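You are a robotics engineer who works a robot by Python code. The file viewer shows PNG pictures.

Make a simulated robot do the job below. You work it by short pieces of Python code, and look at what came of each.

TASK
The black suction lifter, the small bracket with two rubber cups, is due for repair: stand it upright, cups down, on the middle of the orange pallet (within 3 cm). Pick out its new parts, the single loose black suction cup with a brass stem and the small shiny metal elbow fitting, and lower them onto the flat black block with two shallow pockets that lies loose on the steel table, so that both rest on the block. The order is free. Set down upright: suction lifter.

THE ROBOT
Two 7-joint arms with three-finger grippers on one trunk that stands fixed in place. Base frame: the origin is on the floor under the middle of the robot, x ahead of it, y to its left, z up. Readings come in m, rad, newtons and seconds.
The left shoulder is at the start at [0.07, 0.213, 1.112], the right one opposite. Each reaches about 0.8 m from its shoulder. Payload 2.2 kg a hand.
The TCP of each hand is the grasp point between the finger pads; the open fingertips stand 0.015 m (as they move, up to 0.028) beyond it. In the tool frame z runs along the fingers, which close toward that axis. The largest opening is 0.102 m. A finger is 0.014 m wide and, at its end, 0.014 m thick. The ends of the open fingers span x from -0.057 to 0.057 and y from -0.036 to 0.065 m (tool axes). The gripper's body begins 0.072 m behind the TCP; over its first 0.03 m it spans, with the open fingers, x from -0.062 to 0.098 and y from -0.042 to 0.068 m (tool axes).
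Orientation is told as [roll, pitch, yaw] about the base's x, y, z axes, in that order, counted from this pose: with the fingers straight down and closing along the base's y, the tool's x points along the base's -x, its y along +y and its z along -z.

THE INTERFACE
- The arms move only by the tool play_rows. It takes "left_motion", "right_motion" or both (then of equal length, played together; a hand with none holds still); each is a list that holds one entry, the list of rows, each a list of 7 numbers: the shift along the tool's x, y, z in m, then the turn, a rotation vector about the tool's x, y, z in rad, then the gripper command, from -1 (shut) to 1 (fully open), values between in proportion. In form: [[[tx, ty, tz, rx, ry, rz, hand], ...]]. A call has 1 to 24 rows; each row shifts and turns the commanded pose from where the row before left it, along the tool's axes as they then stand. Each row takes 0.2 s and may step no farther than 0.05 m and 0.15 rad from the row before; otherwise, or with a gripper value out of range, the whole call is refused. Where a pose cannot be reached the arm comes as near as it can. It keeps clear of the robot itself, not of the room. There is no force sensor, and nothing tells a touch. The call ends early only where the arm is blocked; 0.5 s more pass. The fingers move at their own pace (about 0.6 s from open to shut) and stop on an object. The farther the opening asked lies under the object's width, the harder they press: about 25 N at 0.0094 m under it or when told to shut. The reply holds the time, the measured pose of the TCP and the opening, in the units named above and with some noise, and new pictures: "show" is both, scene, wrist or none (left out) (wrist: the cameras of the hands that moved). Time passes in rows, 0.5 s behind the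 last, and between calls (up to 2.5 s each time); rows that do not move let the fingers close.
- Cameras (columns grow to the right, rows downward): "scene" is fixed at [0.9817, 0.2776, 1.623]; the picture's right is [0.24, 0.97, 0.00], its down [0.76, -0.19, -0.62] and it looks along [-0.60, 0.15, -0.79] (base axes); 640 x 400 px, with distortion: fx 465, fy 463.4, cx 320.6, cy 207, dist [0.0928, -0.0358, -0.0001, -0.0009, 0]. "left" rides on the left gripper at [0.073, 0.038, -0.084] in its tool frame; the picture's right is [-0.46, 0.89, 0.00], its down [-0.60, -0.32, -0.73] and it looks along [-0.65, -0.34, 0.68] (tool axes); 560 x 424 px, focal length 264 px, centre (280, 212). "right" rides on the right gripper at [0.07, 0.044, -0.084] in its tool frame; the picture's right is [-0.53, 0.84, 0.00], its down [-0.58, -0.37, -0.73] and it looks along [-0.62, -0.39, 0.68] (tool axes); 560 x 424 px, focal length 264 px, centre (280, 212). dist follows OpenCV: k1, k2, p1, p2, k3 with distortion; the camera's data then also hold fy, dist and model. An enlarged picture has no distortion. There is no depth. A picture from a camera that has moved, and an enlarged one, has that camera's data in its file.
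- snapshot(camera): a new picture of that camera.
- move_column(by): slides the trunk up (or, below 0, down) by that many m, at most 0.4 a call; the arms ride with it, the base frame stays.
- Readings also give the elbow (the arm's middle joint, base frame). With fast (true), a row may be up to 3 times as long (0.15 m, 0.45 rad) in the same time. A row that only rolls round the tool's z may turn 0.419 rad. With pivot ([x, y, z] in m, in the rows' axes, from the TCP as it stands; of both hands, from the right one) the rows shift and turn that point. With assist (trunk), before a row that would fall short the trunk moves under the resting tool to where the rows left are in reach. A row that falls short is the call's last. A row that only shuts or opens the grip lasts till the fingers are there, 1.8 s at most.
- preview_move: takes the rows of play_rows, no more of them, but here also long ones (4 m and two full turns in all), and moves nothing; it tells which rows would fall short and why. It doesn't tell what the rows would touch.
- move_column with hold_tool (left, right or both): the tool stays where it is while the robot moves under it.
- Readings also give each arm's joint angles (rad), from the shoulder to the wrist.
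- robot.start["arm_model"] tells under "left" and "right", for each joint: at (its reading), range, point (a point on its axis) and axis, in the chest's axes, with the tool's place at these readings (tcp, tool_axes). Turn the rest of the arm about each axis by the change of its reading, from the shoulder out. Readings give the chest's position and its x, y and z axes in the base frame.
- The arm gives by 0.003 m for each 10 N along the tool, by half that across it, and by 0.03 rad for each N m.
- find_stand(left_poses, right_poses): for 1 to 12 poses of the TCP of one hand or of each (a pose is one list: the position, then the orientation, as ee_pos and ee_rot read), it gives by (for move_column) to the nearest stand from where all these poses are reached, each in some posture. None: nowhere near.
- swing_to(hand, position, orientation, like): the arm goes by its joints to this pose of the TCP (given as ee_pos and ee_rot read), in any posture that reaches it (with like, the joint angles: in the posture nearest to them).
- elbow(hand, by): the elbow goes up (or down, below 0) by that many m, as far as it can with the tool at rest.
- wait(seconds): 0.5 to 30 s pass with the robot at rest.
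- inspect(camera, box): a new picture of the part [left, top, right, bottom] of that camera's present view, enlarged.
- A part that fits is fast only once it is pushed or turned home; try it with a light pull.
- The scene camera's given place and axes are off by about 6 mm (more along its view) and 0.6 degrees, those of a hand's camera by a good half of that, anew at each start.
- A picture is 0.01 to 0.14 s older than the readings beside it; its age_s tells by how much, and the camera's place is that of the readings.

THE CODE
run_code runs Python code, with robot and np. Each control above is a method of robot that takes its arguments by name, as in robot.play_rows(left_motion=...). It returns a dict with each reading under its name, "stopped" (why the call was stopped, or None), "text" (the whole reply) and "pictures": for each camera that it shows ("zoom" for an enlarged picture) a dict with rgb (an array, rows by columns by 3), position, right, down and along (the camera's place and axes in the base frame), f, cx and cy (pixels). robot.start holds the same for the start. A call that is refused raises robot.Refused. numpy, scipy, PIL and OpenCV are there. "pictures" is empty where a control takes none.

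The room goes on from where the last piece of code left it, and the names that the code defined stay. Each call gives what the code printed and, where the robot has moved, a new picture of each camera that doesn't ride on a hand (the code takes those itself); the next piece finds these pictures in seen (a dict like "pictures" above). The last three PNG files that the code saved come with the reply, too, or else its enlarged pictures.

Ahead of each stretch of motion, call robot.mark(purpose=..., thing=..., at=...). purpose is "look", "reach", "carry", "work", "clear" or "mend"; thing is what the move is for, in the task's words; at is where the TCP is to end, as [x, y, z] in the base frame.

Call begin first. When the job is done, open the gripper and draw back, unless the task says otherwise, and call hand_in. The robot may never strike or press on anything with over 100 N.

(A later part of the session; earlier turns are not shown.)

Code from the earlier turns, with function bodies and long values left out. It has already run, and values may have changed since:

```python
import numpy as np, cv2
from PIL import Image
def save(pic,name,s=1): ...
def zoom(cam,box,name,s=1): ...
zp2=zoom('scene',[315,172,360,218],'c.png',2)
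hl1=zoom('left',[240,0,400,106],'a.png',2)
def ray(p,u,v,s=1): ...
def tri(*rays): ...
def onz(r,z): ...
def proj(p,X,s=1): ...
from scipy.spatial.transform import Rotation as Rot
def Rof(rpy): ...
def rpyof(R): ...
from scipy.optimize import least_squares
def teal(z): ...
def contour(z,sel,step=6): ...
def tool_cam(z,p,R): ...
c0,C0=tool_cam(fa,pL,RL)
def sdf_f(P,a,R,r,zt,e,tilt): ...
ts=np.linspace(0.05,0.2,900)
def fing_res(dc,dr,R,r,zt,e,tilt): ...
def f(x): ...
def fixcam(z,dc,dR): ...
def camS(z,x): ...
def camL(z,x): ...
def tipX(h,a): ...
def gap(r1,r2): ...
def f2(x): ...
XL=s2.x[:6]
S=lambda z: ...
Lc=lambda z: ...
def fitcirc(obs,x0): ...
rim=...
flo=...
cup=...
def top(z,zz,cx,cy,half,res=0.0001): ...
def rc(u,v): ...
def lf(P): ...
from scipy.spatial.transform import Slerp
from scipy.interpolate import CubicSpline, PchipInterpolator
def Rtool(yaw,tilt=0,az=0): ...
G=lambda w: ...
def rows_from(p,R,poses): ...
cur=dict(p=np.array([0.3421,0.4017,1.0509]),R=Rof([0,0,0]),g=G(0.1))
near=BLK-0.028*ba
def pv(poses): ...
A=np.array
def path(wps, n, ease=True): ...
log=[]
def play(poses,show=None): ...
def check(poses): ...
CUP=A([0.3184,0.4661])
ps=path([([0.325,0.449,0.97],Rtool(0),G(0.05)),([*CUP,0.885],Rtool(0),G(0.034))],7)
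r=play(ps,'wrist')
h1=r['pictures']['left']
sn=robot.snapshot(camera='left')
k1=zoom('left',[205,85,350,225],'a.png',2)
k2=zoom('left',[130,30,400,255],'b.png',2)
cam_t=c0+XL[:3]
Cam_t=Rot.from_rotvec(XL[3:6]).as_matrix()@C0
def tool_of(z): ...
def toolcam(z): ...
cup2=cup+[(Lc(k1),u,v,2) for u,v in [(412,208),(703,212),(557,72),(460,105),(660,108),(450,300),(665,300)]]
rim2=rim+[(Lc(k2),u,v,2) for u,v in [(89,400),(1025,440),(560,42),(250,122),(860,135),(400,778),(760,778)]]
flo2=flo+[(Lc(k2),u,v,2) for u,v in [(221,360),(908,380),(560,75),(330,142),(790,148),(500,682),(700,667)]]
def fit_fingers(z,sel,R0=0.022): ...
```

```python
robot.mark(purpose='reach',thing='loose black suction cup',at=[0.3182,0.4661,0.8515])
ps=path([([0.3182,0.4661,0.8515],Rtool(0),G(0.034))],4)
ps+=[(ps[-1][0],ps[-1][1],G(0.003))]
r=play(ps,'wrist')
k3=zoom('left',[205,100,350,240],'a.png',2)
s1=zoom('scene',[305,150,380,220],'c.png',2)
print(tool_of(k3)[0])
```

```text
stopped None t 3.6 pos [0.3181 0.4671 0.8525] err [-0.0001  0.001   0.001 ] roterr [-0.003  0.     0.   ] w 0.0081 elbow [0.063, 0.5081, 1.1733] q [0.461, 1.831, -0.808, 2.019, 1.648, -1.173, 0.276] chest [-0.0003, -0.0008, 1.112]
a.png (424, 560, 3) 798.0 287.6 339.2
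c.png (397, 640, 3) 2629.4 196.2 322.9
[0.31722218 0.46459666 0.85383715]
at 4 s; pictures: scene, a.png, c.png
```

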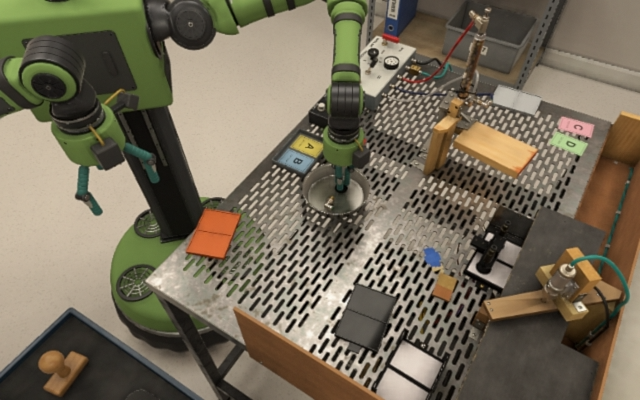

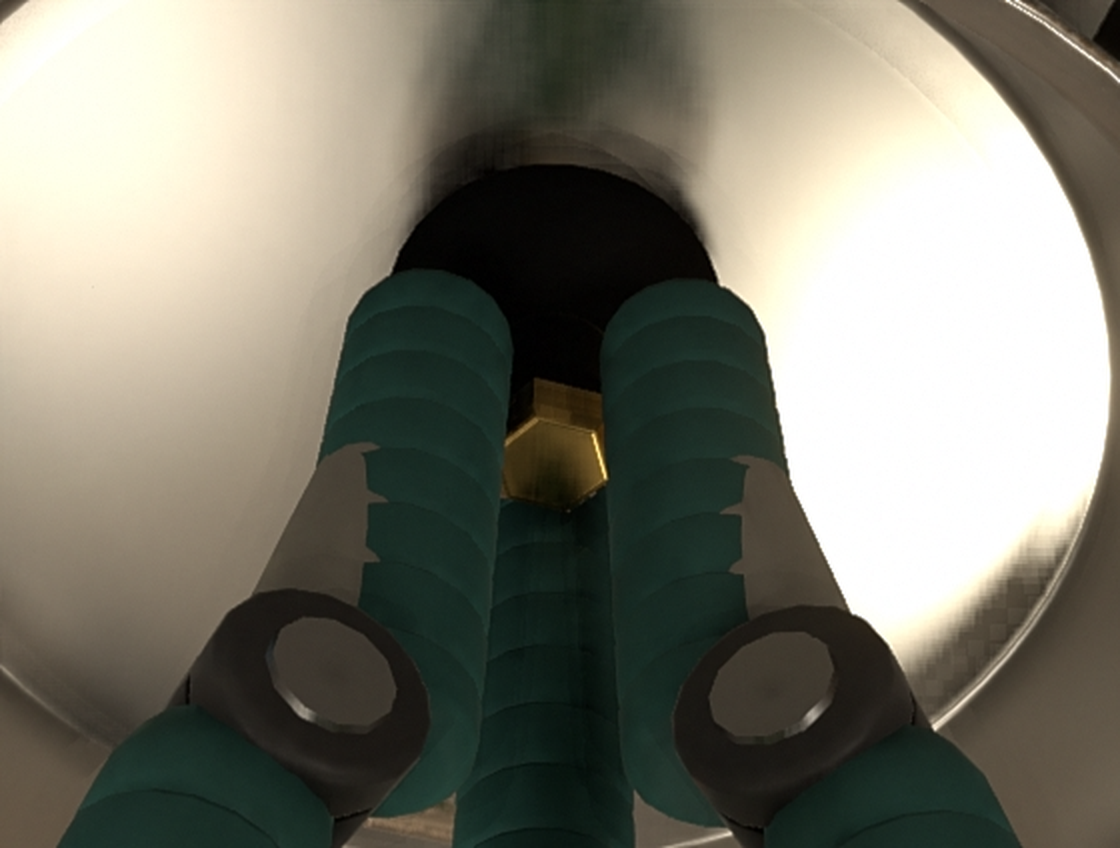

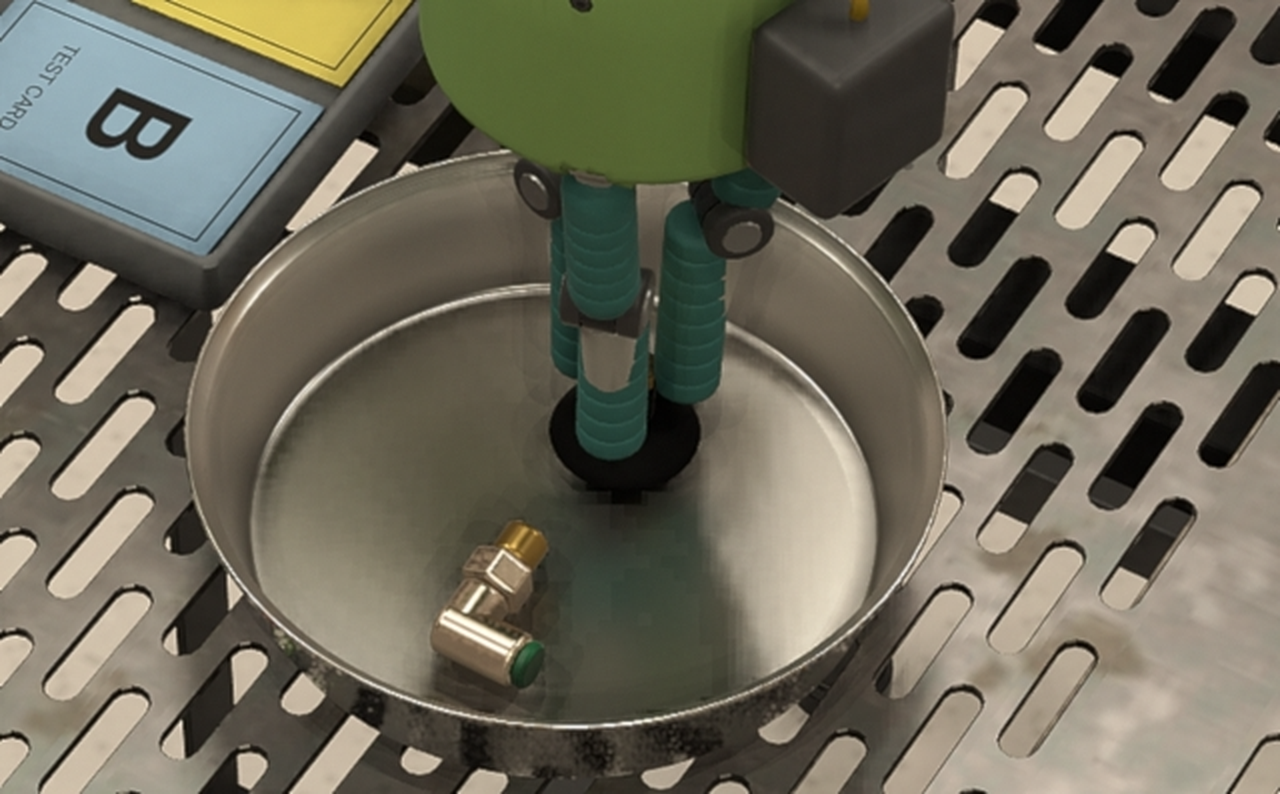

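```python
Rc=Rtool(0,5,24)
cupT=A([near[0],near[1],0.8055])
pc=cupT-Rc[:,2]*0.038+A([0,0,0.0013])
print(pc)
g=G(0.003)
robot.mark(purpose='carry',thing='loose black suction cup',at=[*map(float,pc)])
ps=path([([0.322,0.466,0.895],Rtool(0),g),([0.37,0.463,0.925],Rtool(0,1,24),g),([0.52,0.453,0.915],Rtool(0,4,24),g),(pc+A([0,0,0.018]),Rc,g)],13)
check(ps+[(pc,Rc,g)])
print(np.round([p[0] for p in ps],3))
```

```text
[0.60311585 0.4485189  0.8446554 ]
14 max step 0.0371 0.012 every row is in reach
[[0.319 0.466 0.867]
 [0.321 0.466 0.887]
 [0.329 0.466 0.906]
 [0.359 0.464 0.923]
 [0.39  0.462 0.925]
 [0.425 0.459 0.923]
 [0.462 0.457 0.921]
 [0.498 0.454 0.918]
 [0.529 0.453 0.913]
 [0.555 0.451 0.902]
 [0.576 0.45  0.886]
 [0.593 0.449 0.872]
 [0.603 0.449 0.863]]
at 4 s; pictures: scene
```

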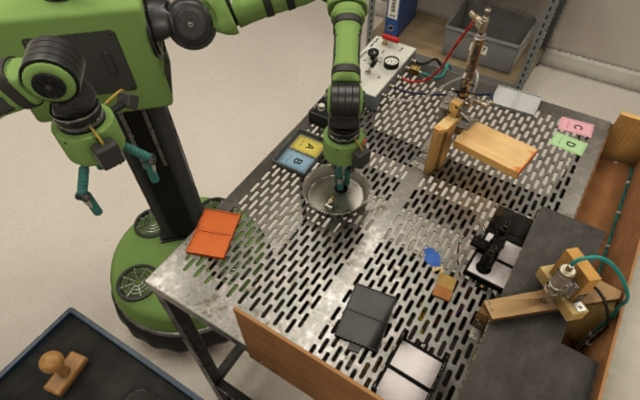

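```python
r=play(ps,'wrist')
h2=r['pictures']['left']; save(h2,'a.png',2)
k4=zoom('left',[150,30,420,240],'b.png',2)
s2_=zoom('scene',[325,255,420,360],'c.png',2)
print(tool_of(k4)[0])
```

```text
stopped None t 6.8 pos [0.6055 0.4505 0.8641] err [0.0024 0.002  0.0014] roterr [-0.0016  0.0017  0.0023] w 0.0081 elbow [0.3181, 0.3785, 1.0574] q [1.269, 0.649, -0.794, 0.637, 0.927, -1.618, -0.152] chest [0.0002, 0.0001, 1.113]
b.png (424, 560, 3) 532.0 269.9 367.5
c.png (397, 640, 3) 1772.5 122.9 -182.9
[0.60374408 0.45019461 0.86357572]
at 7 s; pictures: scene, a.png, b.png, c.png
```

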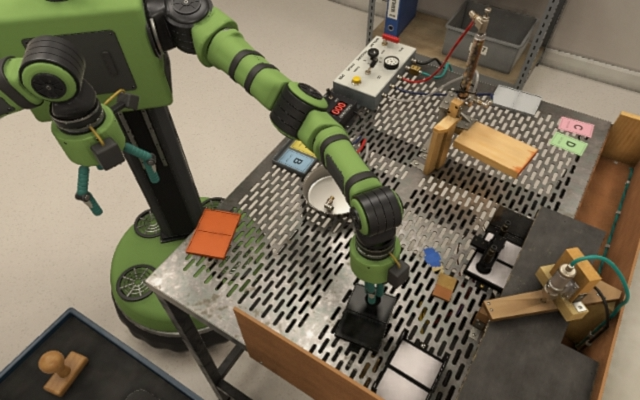

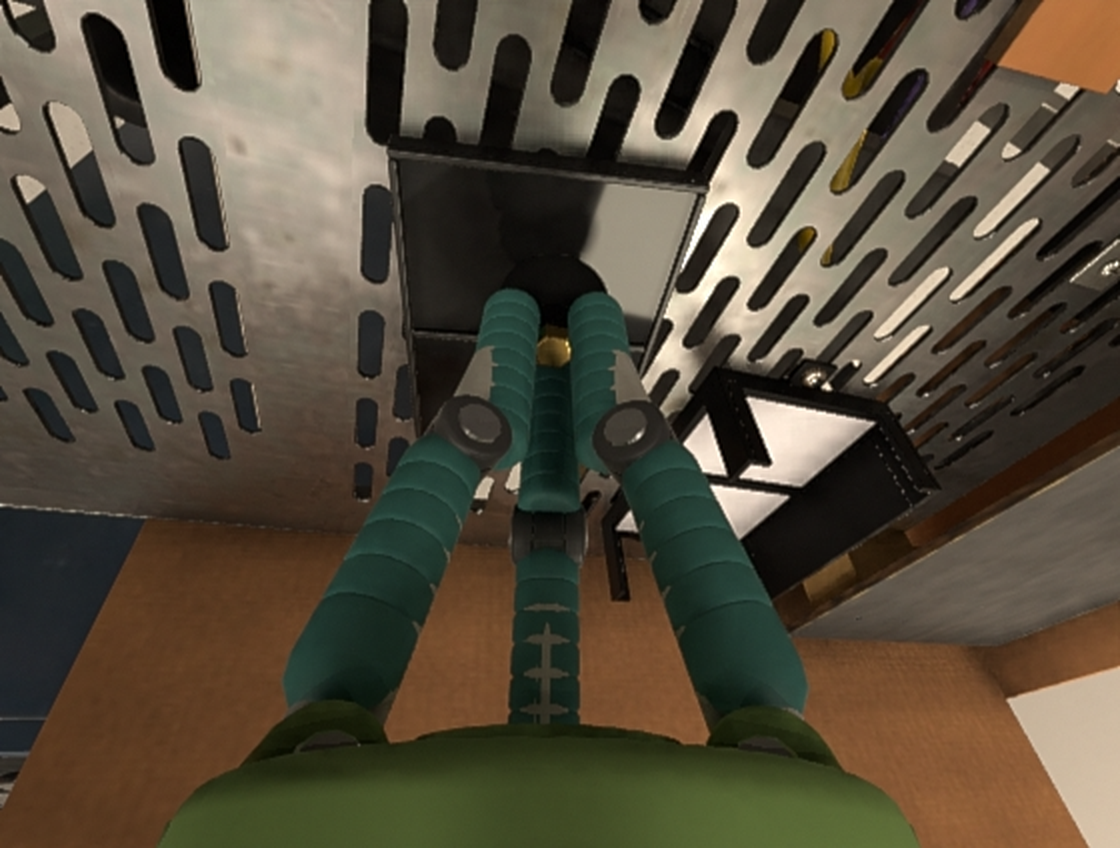

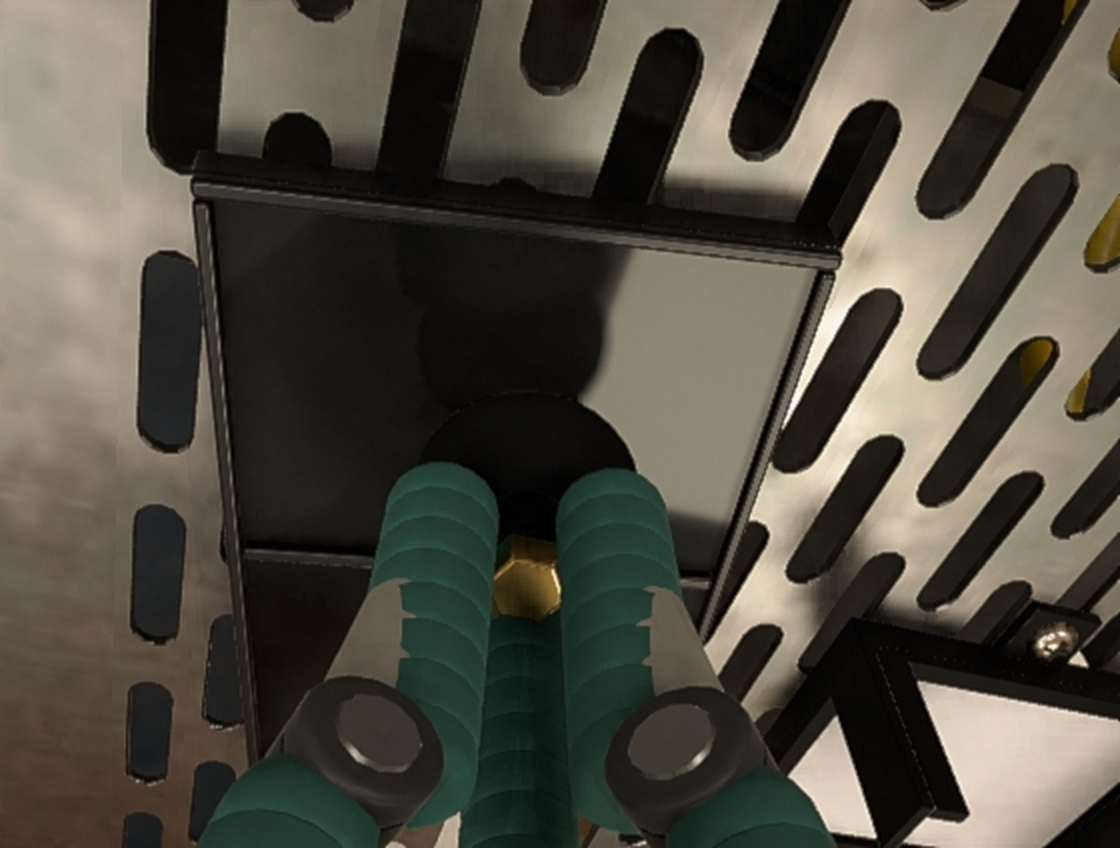

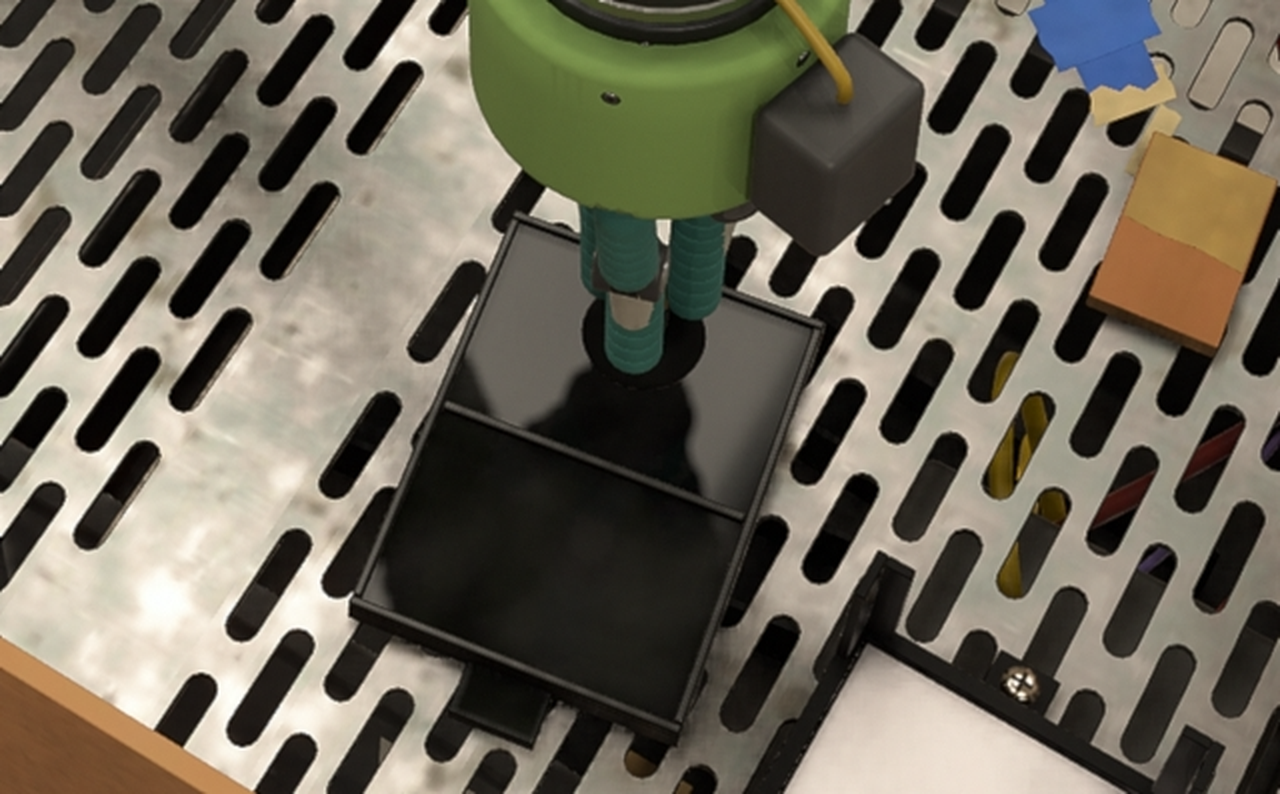

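```python
def camAt(z,p,R):
    z=dict(z); z['position']=p+R@cam_t; z['right'],z['down'],z['along']=(R@Cam_t).T; return z
def camR(z,r): return camAt(z,A(r['left_ee_pos']),Rof(r['left_ee_rot']))
for nm,K in (('given',Lc(k4)),('reading',camR(k4,r))):
    print(nm,tri(ray(K,193,182,2),ray(S(s2_),516,213,2)),tri(ray(K,840,258,2),ray(S(s2_),824,323,2)))
    print(' mid',tri(ray(K,244,554,2),ray(S(s2_),446,405,2)),tri(ray(K,710,583,2),ray(S(s2_),744,517,2)))
    t=tri(ray(K,193,182,2),ray(S(s2_),516,213,2))[0]; print(' bottom',tri((t,A([0,0,1.])),ray(K,198,151,2)))
    print(' post top',tri(ray(K,892,846,2),ray(S(s2_),842,660,2)), tri(ray(K,966,816,2),ray(S(s2_),913,572,2)))
print('cup in scene',fitcirc([(S(s2_),u,v,2) for u,v in [(583,337),(705,342),(643,388),(600,370),(688,373)]]+[(camR(k4,r),u,v,2) for u,v in [(527,392),(422,460),(634,468),(470,404),(585,405)]],[0.6,0.45,0.826,0.015]))
```

```text
given (array([0.558 , 0.4335, 0.8078]), array([0.0001, 0.0001])) (array([0.6063, 0.5004, 0.8078]), array([0.0005, 0.0005]))
 mid (array([0.6059, 0.4016, 0.8076]), array([0.0001, 0.0001])) (array([0.6514, 0.4648, 0.8073]), array([0.0002, 0.0002]))
 bottom (array([0.5577, 0.4333, 0.7995]), array([0.0004, 0.0004]))
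 post top (array([0.7019, 0.4725, 0.836 ]), array([0.0034, 0.0034])) (array([0.6881, 0.4897, 0.8441]), array([0.0002, 0.0002]))
reading (array([0.5592, 0.4335, 0.8095]), array([0.0004, 0.0004])) (array([0.6071, 0.5003, 0.8094]), array([0.0002, 0.0002]))
 mid (array([0.6069, 0.4018, 0.809 ]), array([0.0005, 0.0005])) (array([0.652 , 0.4649, 0.8086]), array([0.0002, 0.0002]))
 bottom (array([0.5591, 0.4334, 0.8007]), array([0.0001, 0.0001]))
 post top (array([0.7023, 0.4728, 0.8369]), array([0.0039, 0.0039])) (array([0.6885, 0.4899, 0.8451]), array([0.0002, 0.0002]))
cup in scene (array([0.6073, 0.4517, 0.8262, 0.015 ]), np.float64(0.00038))
at 7 s; pictures: none, as the robot has not moved
```

```python
pset=pc+A([0,0,0.0005])
robot.mark(purpose='carry',thing='loose black suction cup',at=[*map(float,pset)])
ps=path([(pset,Rc,g)],3)
r=play(ps,'wrist')
k5=zoom('left',[150,30,420,240],'b.png',2)
s3=zoom('scene',[345,275,405,330],'c.png',2)
```

```text
stopped None t 7.7 pos [0.6032 0.4495 0.8442] err [ 0.0001  0.001  -0.001 ] roterr [0.0004 0.0007 0.0025] w 0.0081 elbow [0.3148, 0.3817, 1.0493] q [1.229, 0.648, -0.789, 0.648, 0.927, -1.587, -0.141] chest [0.0002, 0.0002, 1.1131]
b.png (424, 560, 3) 532.0 269.9 367.5
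c.png (397, 640, 3) 3371.1 -72.7 -492.7
at 8 s; pictures: scene, b.png, c.png
```

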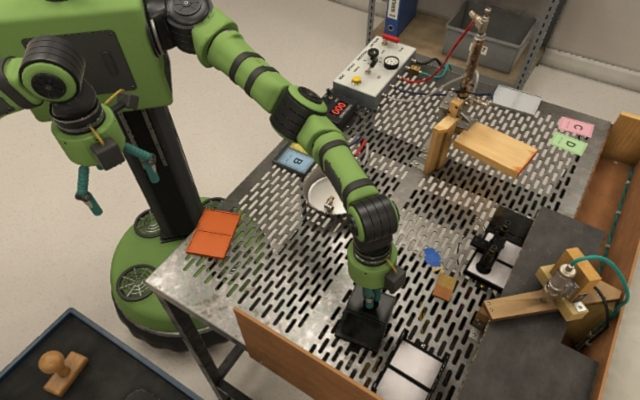

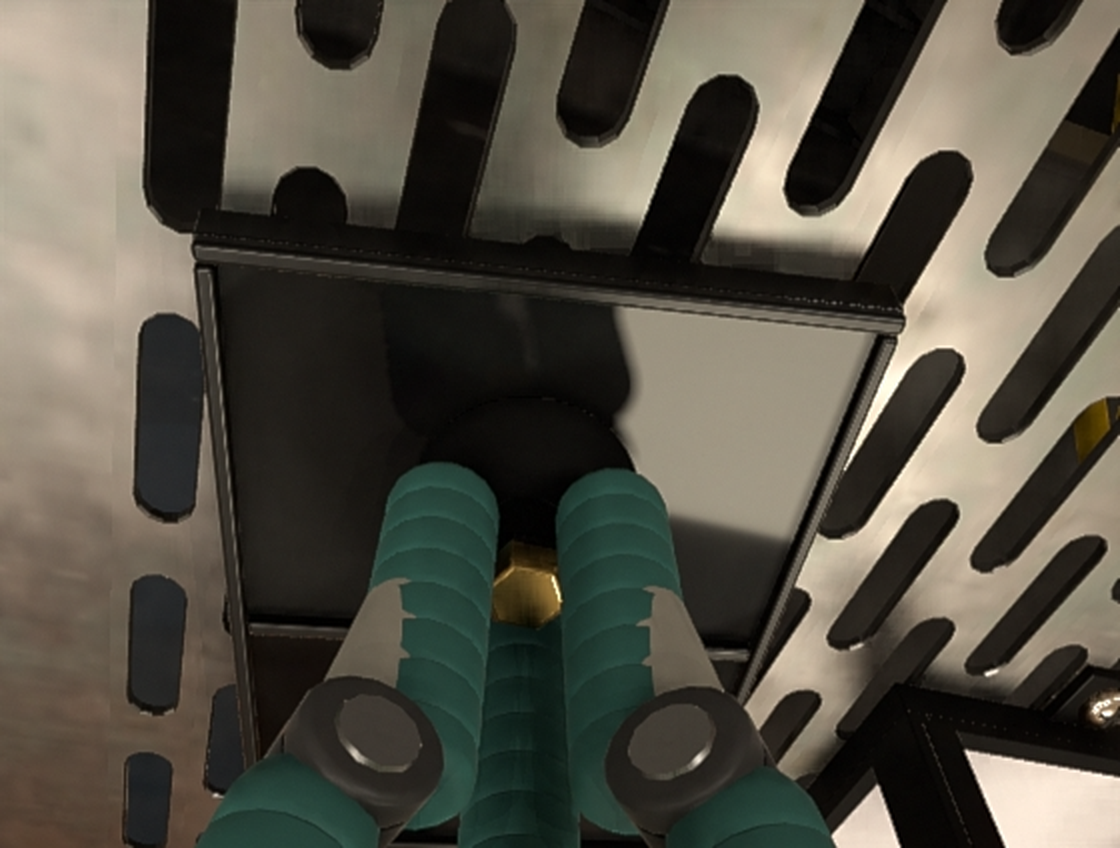

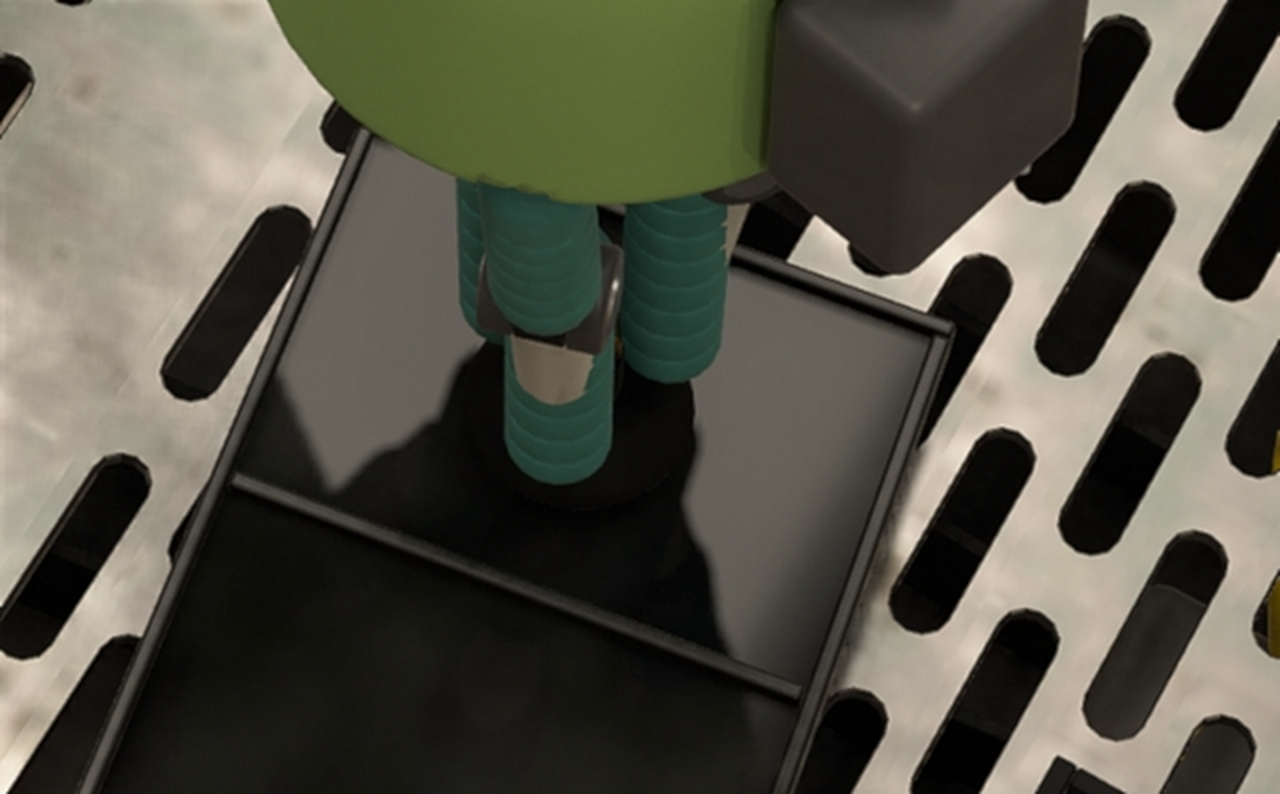

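```python
go=G(0.027)
robot.mark(purpose='clear',thing='loose black suction cup',at=[*map(float,pset-Rc[:,2]*0.03)])
r=play([(pset,Rc,go)]+path([(pset-Rc[:,2]*0.03,Rc,go)],2)[:0])
EG=A([0.3630,0.4249])
robot.mark(purpose='reach',thing='small shiny metal elbow fitting',at=[*map(float,EG),0.845])
ps=path([(pset-Rc[:,2]*0.032,Rc,go),([0.55,0.443,0.905],Rtool(0,4,24),go),([0.41,0.429,0.908],Rtool(0,0.5,24),go),([*EG,0.877],Rtool(0),go)],11)
check(ps); print(np.round([p[0] for p in ps],3))
r=play(ps,'wrist')
k6=zoom('left',[205,85,350,225],'a.png',2)
s4=zoom('scene',[300,165,365,222],'b.png',2)
s5=zoom('scene',[330,278,405,355],'c.png',2)
print(tool_of(k6)[0])
```

```text
stopped None t 8.3 pos [0.6037 0.45   0.8434] err [ 0.0006  0.0015 -0.0018] roterr [0.0004 0.0007 0.0025] w 0.0251 elbow [0.3158, 0.3794, 1.0467] q [1.222, 0.653, -0.787, 0.66, 0.929, -1.59, -0.136] chest [0.0001, 0.0002, 1.113]
11 max step 0.0358 0.015 every row is in reach
[[0.603 0.448 0.86 ]
 [0.6   0.447 0.879]
 [0.58  0.445 0.896]
 [0.548 0.443 0.905]
 [0.515 0.44  0.906]
 [0.479 0.436 0.907]
 [0.445 0.432 0.908]
 [0.415 0.429 0.908]
 [0.391 0.427 0.901]
 [0.374 0.426 0.887]
 [0.363 0.425 0.877]]
stopped None t 11.0 pos [0.3619 0.4257 0.8756] err [-0.0011  0.0008 -0.0014] roterr [ 0.003 -0.005  0.002] w 0.0251 elbow [0.0954, 0.5148, 1.1127] q [0.552, 1.576, -0.641, 2.004, 1.532, -1.484, 0.435] chest [-0.001, 0.0008, 1.1139]
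a.png (424, 560, 3) 798.0 287.6 384.6
b.png (397, 640, 3) 3229.8 237.0 292.3
c.png (397, 640, 3) 2418.9 77.0 -369.0
[0.3615618  0.42323222 0.87603499]
at 11 s; pictures: scene, a.png, b.png, c.png
```

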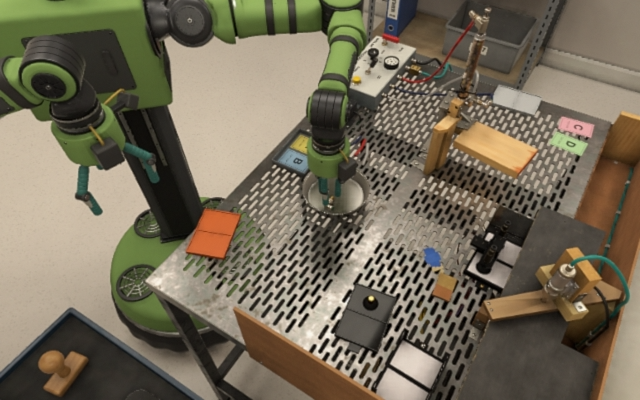

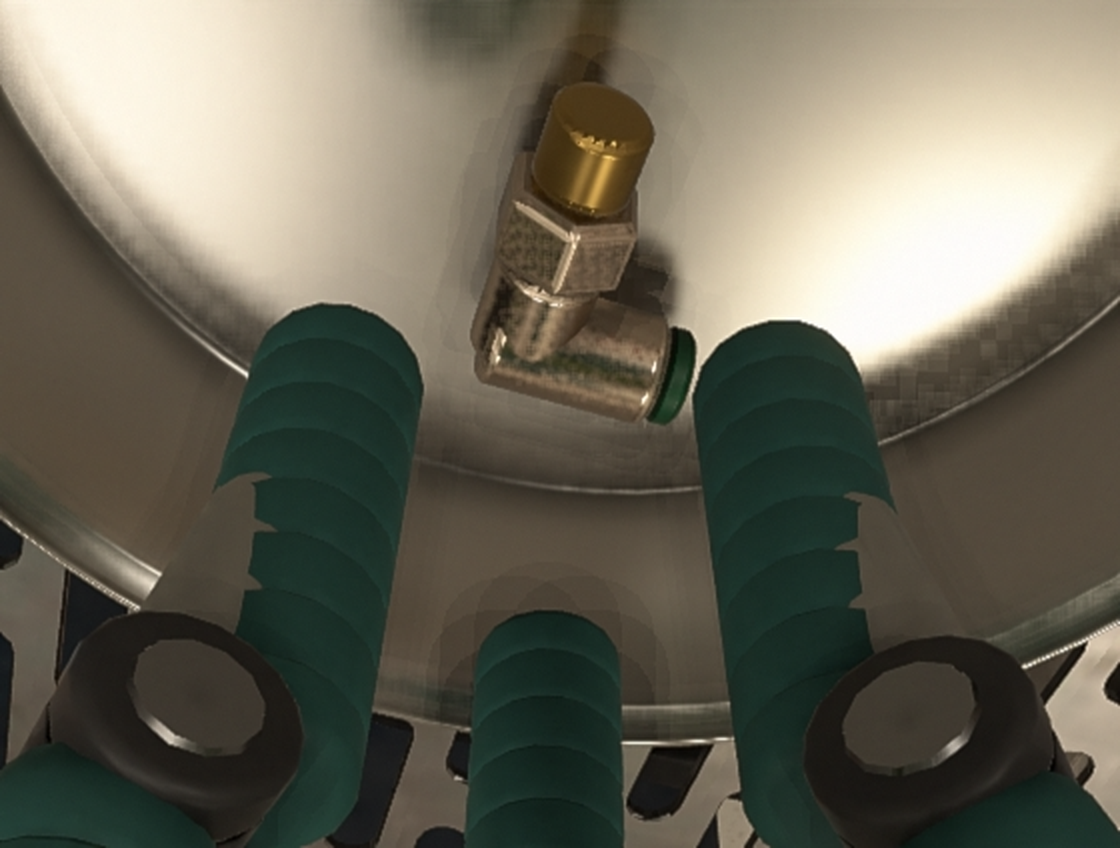

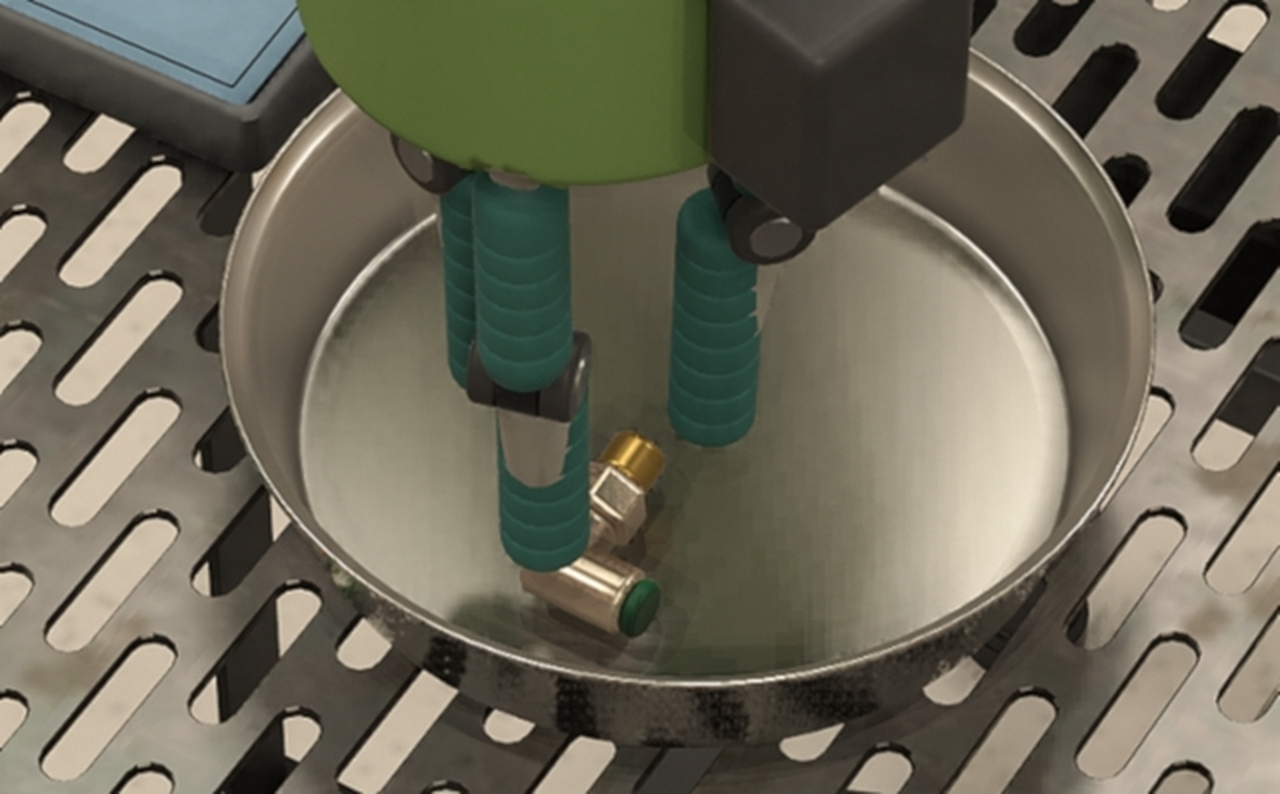

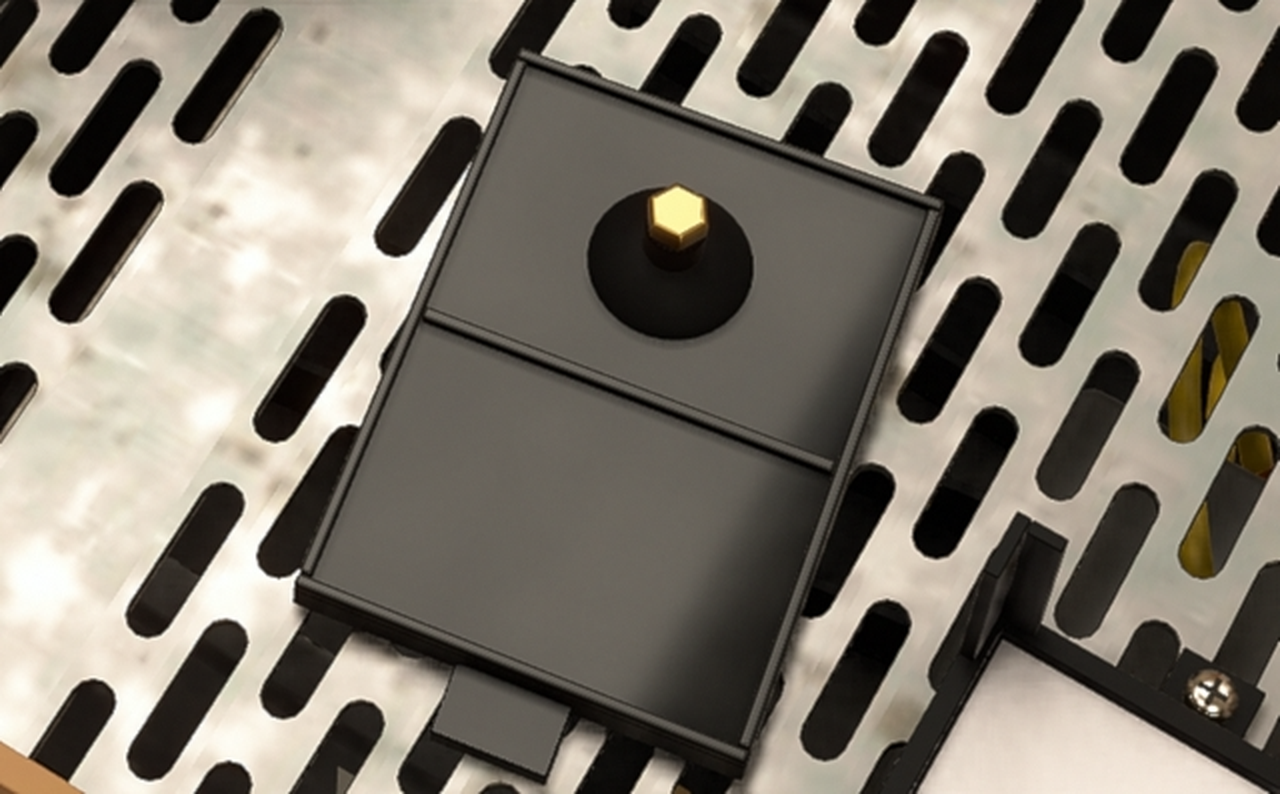

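```python
print(fit_fingers(k6,lambda u,v:(v<450 and (u<450 or (u>700 and v>300 and not(u<705 and v<440)))) or (440<u<650 and 590<v<800),0.02))
for nm,K in (('given',Lc(k6)),('reading',camR(k6,r))):
    print(nm,'green',tri(ray(K,682,378,2),ray(S(zp2),560,634,2)),'brass',tri(ray(K,602,120,2),ray(S(zp2),556,436,2)),'ridge',tri(ray(K,574,236,2),ray(S(zp2),515,455,2)))
    print('  wall',[np.round(np.linalg.norm(onz(ray(K,u,v,2),0.8135)[:2]-[0.3362,0.448]),4) for u,v in [(600,491),(430,463),(240,372),(900,437),(1110,305),(60,175)]])
K=camR(k6,r); pr=A(r['left_ee_pos']);Rr=Rof(r['left_ee_rot'])
cx_,cy_,half,res=0.365,0.422,0.04,0.0001
im=np.ascontiguousarray(top(K,0.820,cx_,cy_,half,res))
def px(P): return (int((P[0]-cx_+half)/res),int((cy_+half-P[1])/res))
for a in (90,210,330):
    P=pr+Rr@A([0.0203*np.cos(np.radians(a)),0.0203*np.sin(np.radians(a)),0.0275])
    cv2.circle(im,px(P),68,(255,255,0),2); print(a,P,proj(S(s4),P,2))
cv2.circle(im,px([0.3362,0.448]),627,(255,0,0),1)
Image.fromarray(im).save('a.png')
```

```text
(array([ 0.0203,  0.0275, -0.038 ]), np.float64(0.00019202699290688462))
given green (array([0.3755, 0.4311, 0.8192]), array([0.0007, 0.0007])) brass (array([0.3464, 0.4374, 0.8228]), array([0.0012, 0.0012])) ridge (array([0.3524, 0.4309, 0.8278]), array([0.0007, 0.0007]))
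  wall [np.float64(0.0615), np.float64(0.0623), np.float64(0.0632), np.float64(0.0606), np.float64(0.06), np.float64(0.0625)]
reading green (array([0.3755, 0.4325, 0.8185]), array([0.0006, 0.0006])) brass (array([0.3464, 0.4387, 0.8221]), array([0.0001, 0.0001])) ridge (array([0.3524, 0.4322, 0.8272]), array([0.0006, 0.0006]))
  wall [np.float64(0.0599), np.float64(0.0601), np.float64(0.0605), np.float64(0.0605), np.float64(0.0611), np.float64(0.0596)]
90 [0.36199643 0.44608264 0.84816137] [[714.30125647 411.13485073]]
210 [0.37963785 0.415668   0.84815792] [[551.34064419 532.61578466]]
330 [0.34447772 0.41559768 0.84798212] [[498.33650595 363.05537543]]
at 11 s; pictures: a.png
```

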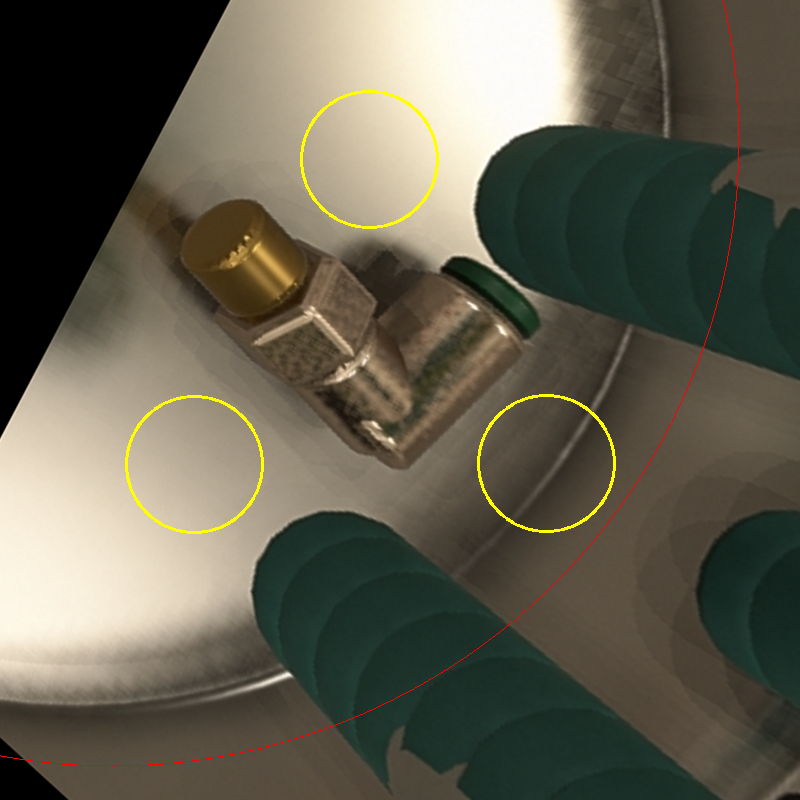

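```python
pe=A([0.3620,0.4257,0.8445])
robot.mark(purpose='reach',thing='small shiny metal elbow fitting',at=[*map(float,pe)])
ps=path([(pe,Rtool(0),go)],4)
r=play(ps,'wrist')
k7=zoom('left',[205,100,350,240],'a.png',2)
s6=zoom('scene',[300,165,365,222],'b.png',2)
```

```text
stopped None t 12.2 pos [0.3616 0.4275 0.8457] err [-0.0004  0.0018  0.0012] roterr [ 0.003 -0.005  0.002] w 0.0251 elbow [0.1, 0.5147, 1.1077] q [0.501, 1.564, -0.686, 1.988, 1.485, -1.401, 0.431] chest [-0.0007, 0.0009, 1.1139]
a.png (424, 560, 3) 798.0 287.6 339.2
b.png (397, 640, 3) 3229.8 237.0 292.3
at 12 s; pictures: scene, a.png, b.png
```

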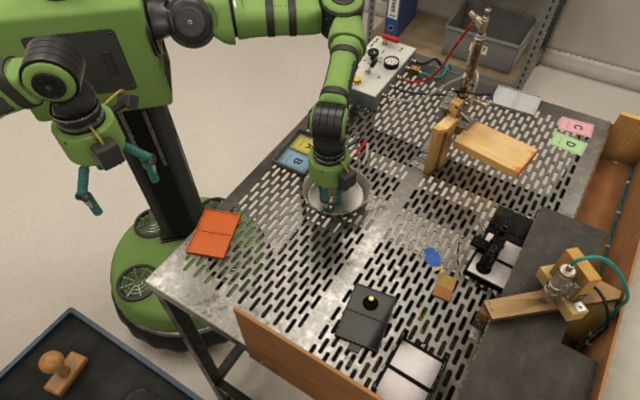

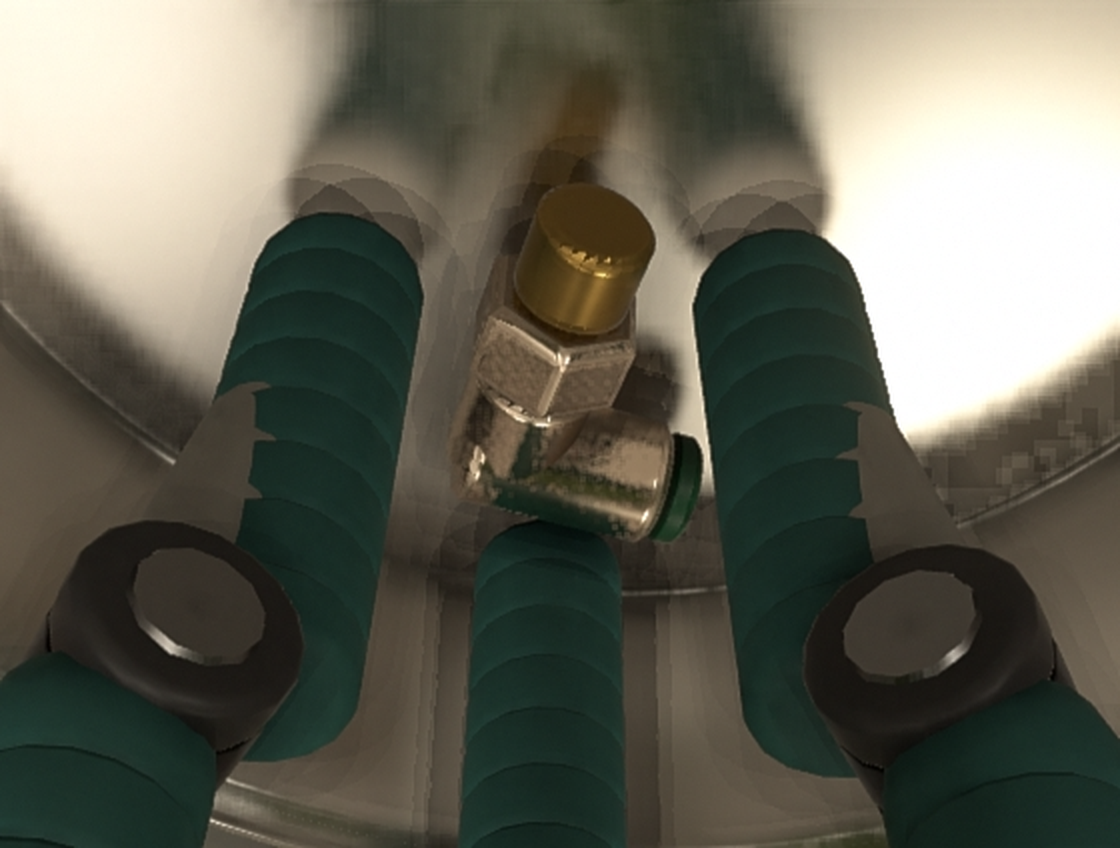

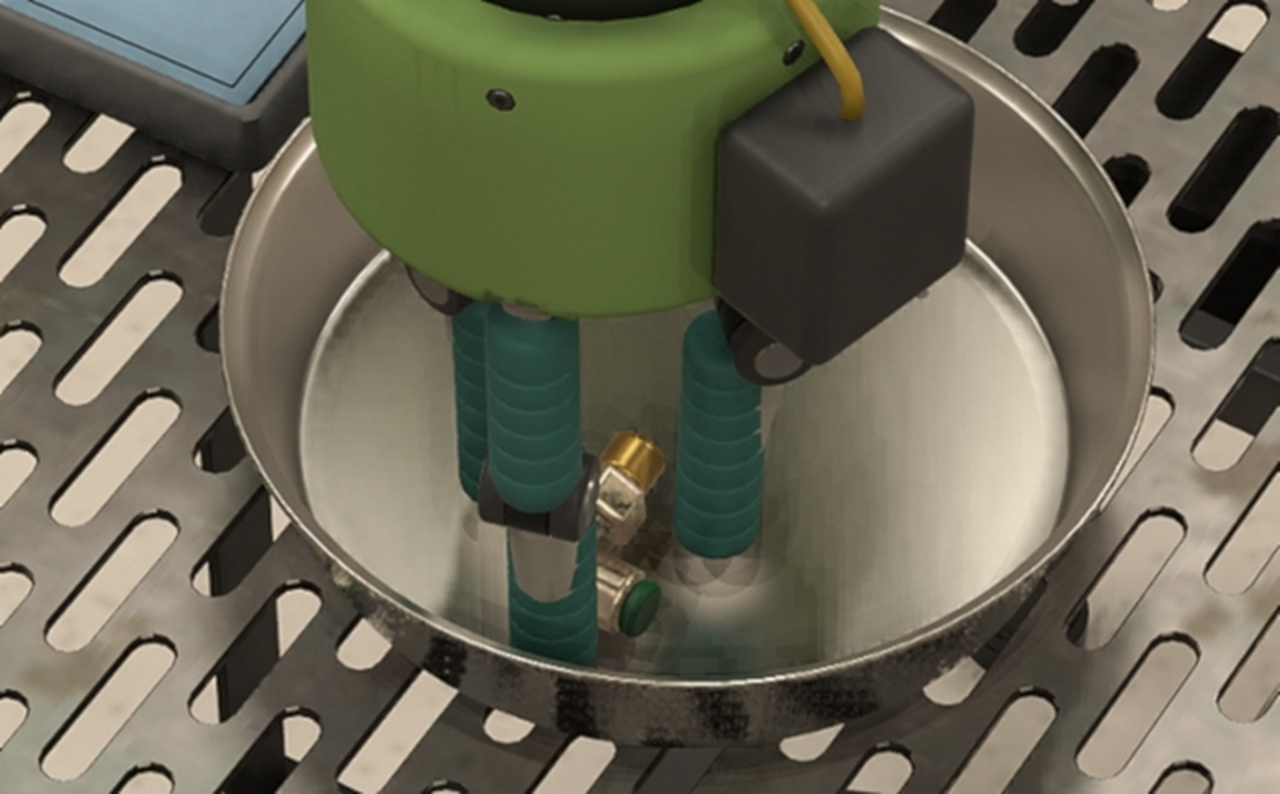

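```python
K=camR(k7,r); pr=A(r['left_ee_pos']);Rr=Rof(r['left_ee_rot'])
P=pr+Rr@A([0,0.0203,0.0275]); u,v=proj(K,P,2)[0]
print('tip',P,tri(ray(K,u,v,2),ray(S(s6),717,524,2)))
print('green',tri(ray(K,688,490,2),ray(S(s6),643,610,2)),'brass',tri(ray(K,597,228,2),ray(S(zp2),556,436,2)),'ridge',tri(ray(K,562,358,2),ray(S(zp2),515,455,2)))
print('short leg',onz(ray(K,560,470,2),0.819))
```

```text
tip [0.36169643 0.44788264 0.81826137] (array([0.3614, 0.4477, 0.8187]), array([0.0003, 0.0003]))
green (array([0.376 , 0.4325, 0.819 ]), array([0.0009, 0.0009])) brass (array([0.3469, 0.4388, 0.8226]), array([0.0003, 0.0003])) ridge (array([0.3528, 0.4322, 0.8276]), array([0.0007, 0.0007]))
short leg [0.3689 0.4243 0.819 ]
at 12 s; pictures: none, as the robot has not moved
```

```python
pe=A([0.3622,0.4252,0.8412])
robot.mark(purpose='reach',thing='small shiny metal elbow fitting',at=[*map(float,pe)])
ge=G(0.008)
r=play([(pe,Rtool(0),go),(pe,Rtool(0),go),(pe,Rtool(0),ge)],'wrist')
k8=zoom('left',[205,100,350,240],'a.png',2)
s7=zoom('scene',[300,165,365,222],'b.png',2)
```

```text
stopped None t 13.8 pos [0.3628 0.4268 0.8409] err [ 0.0006  0.0016 -0.0003] roterr [ 0.003 -0.005  0.002] w 0.0128 elbow [0.106, 0.5183, 1.1034] q [0.497, 1.555, -0.689, 1.986, 1.477, -1.398, 0.436] chest [-0.0007, 0.0008, 1.1139]
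a.png (424, 560, 3) 798.0 287.6 339.2
b.png (397, 640, 3) 3229.8 237.0 292.3
at 14 s; pictures: scene, a.png, b.png
```

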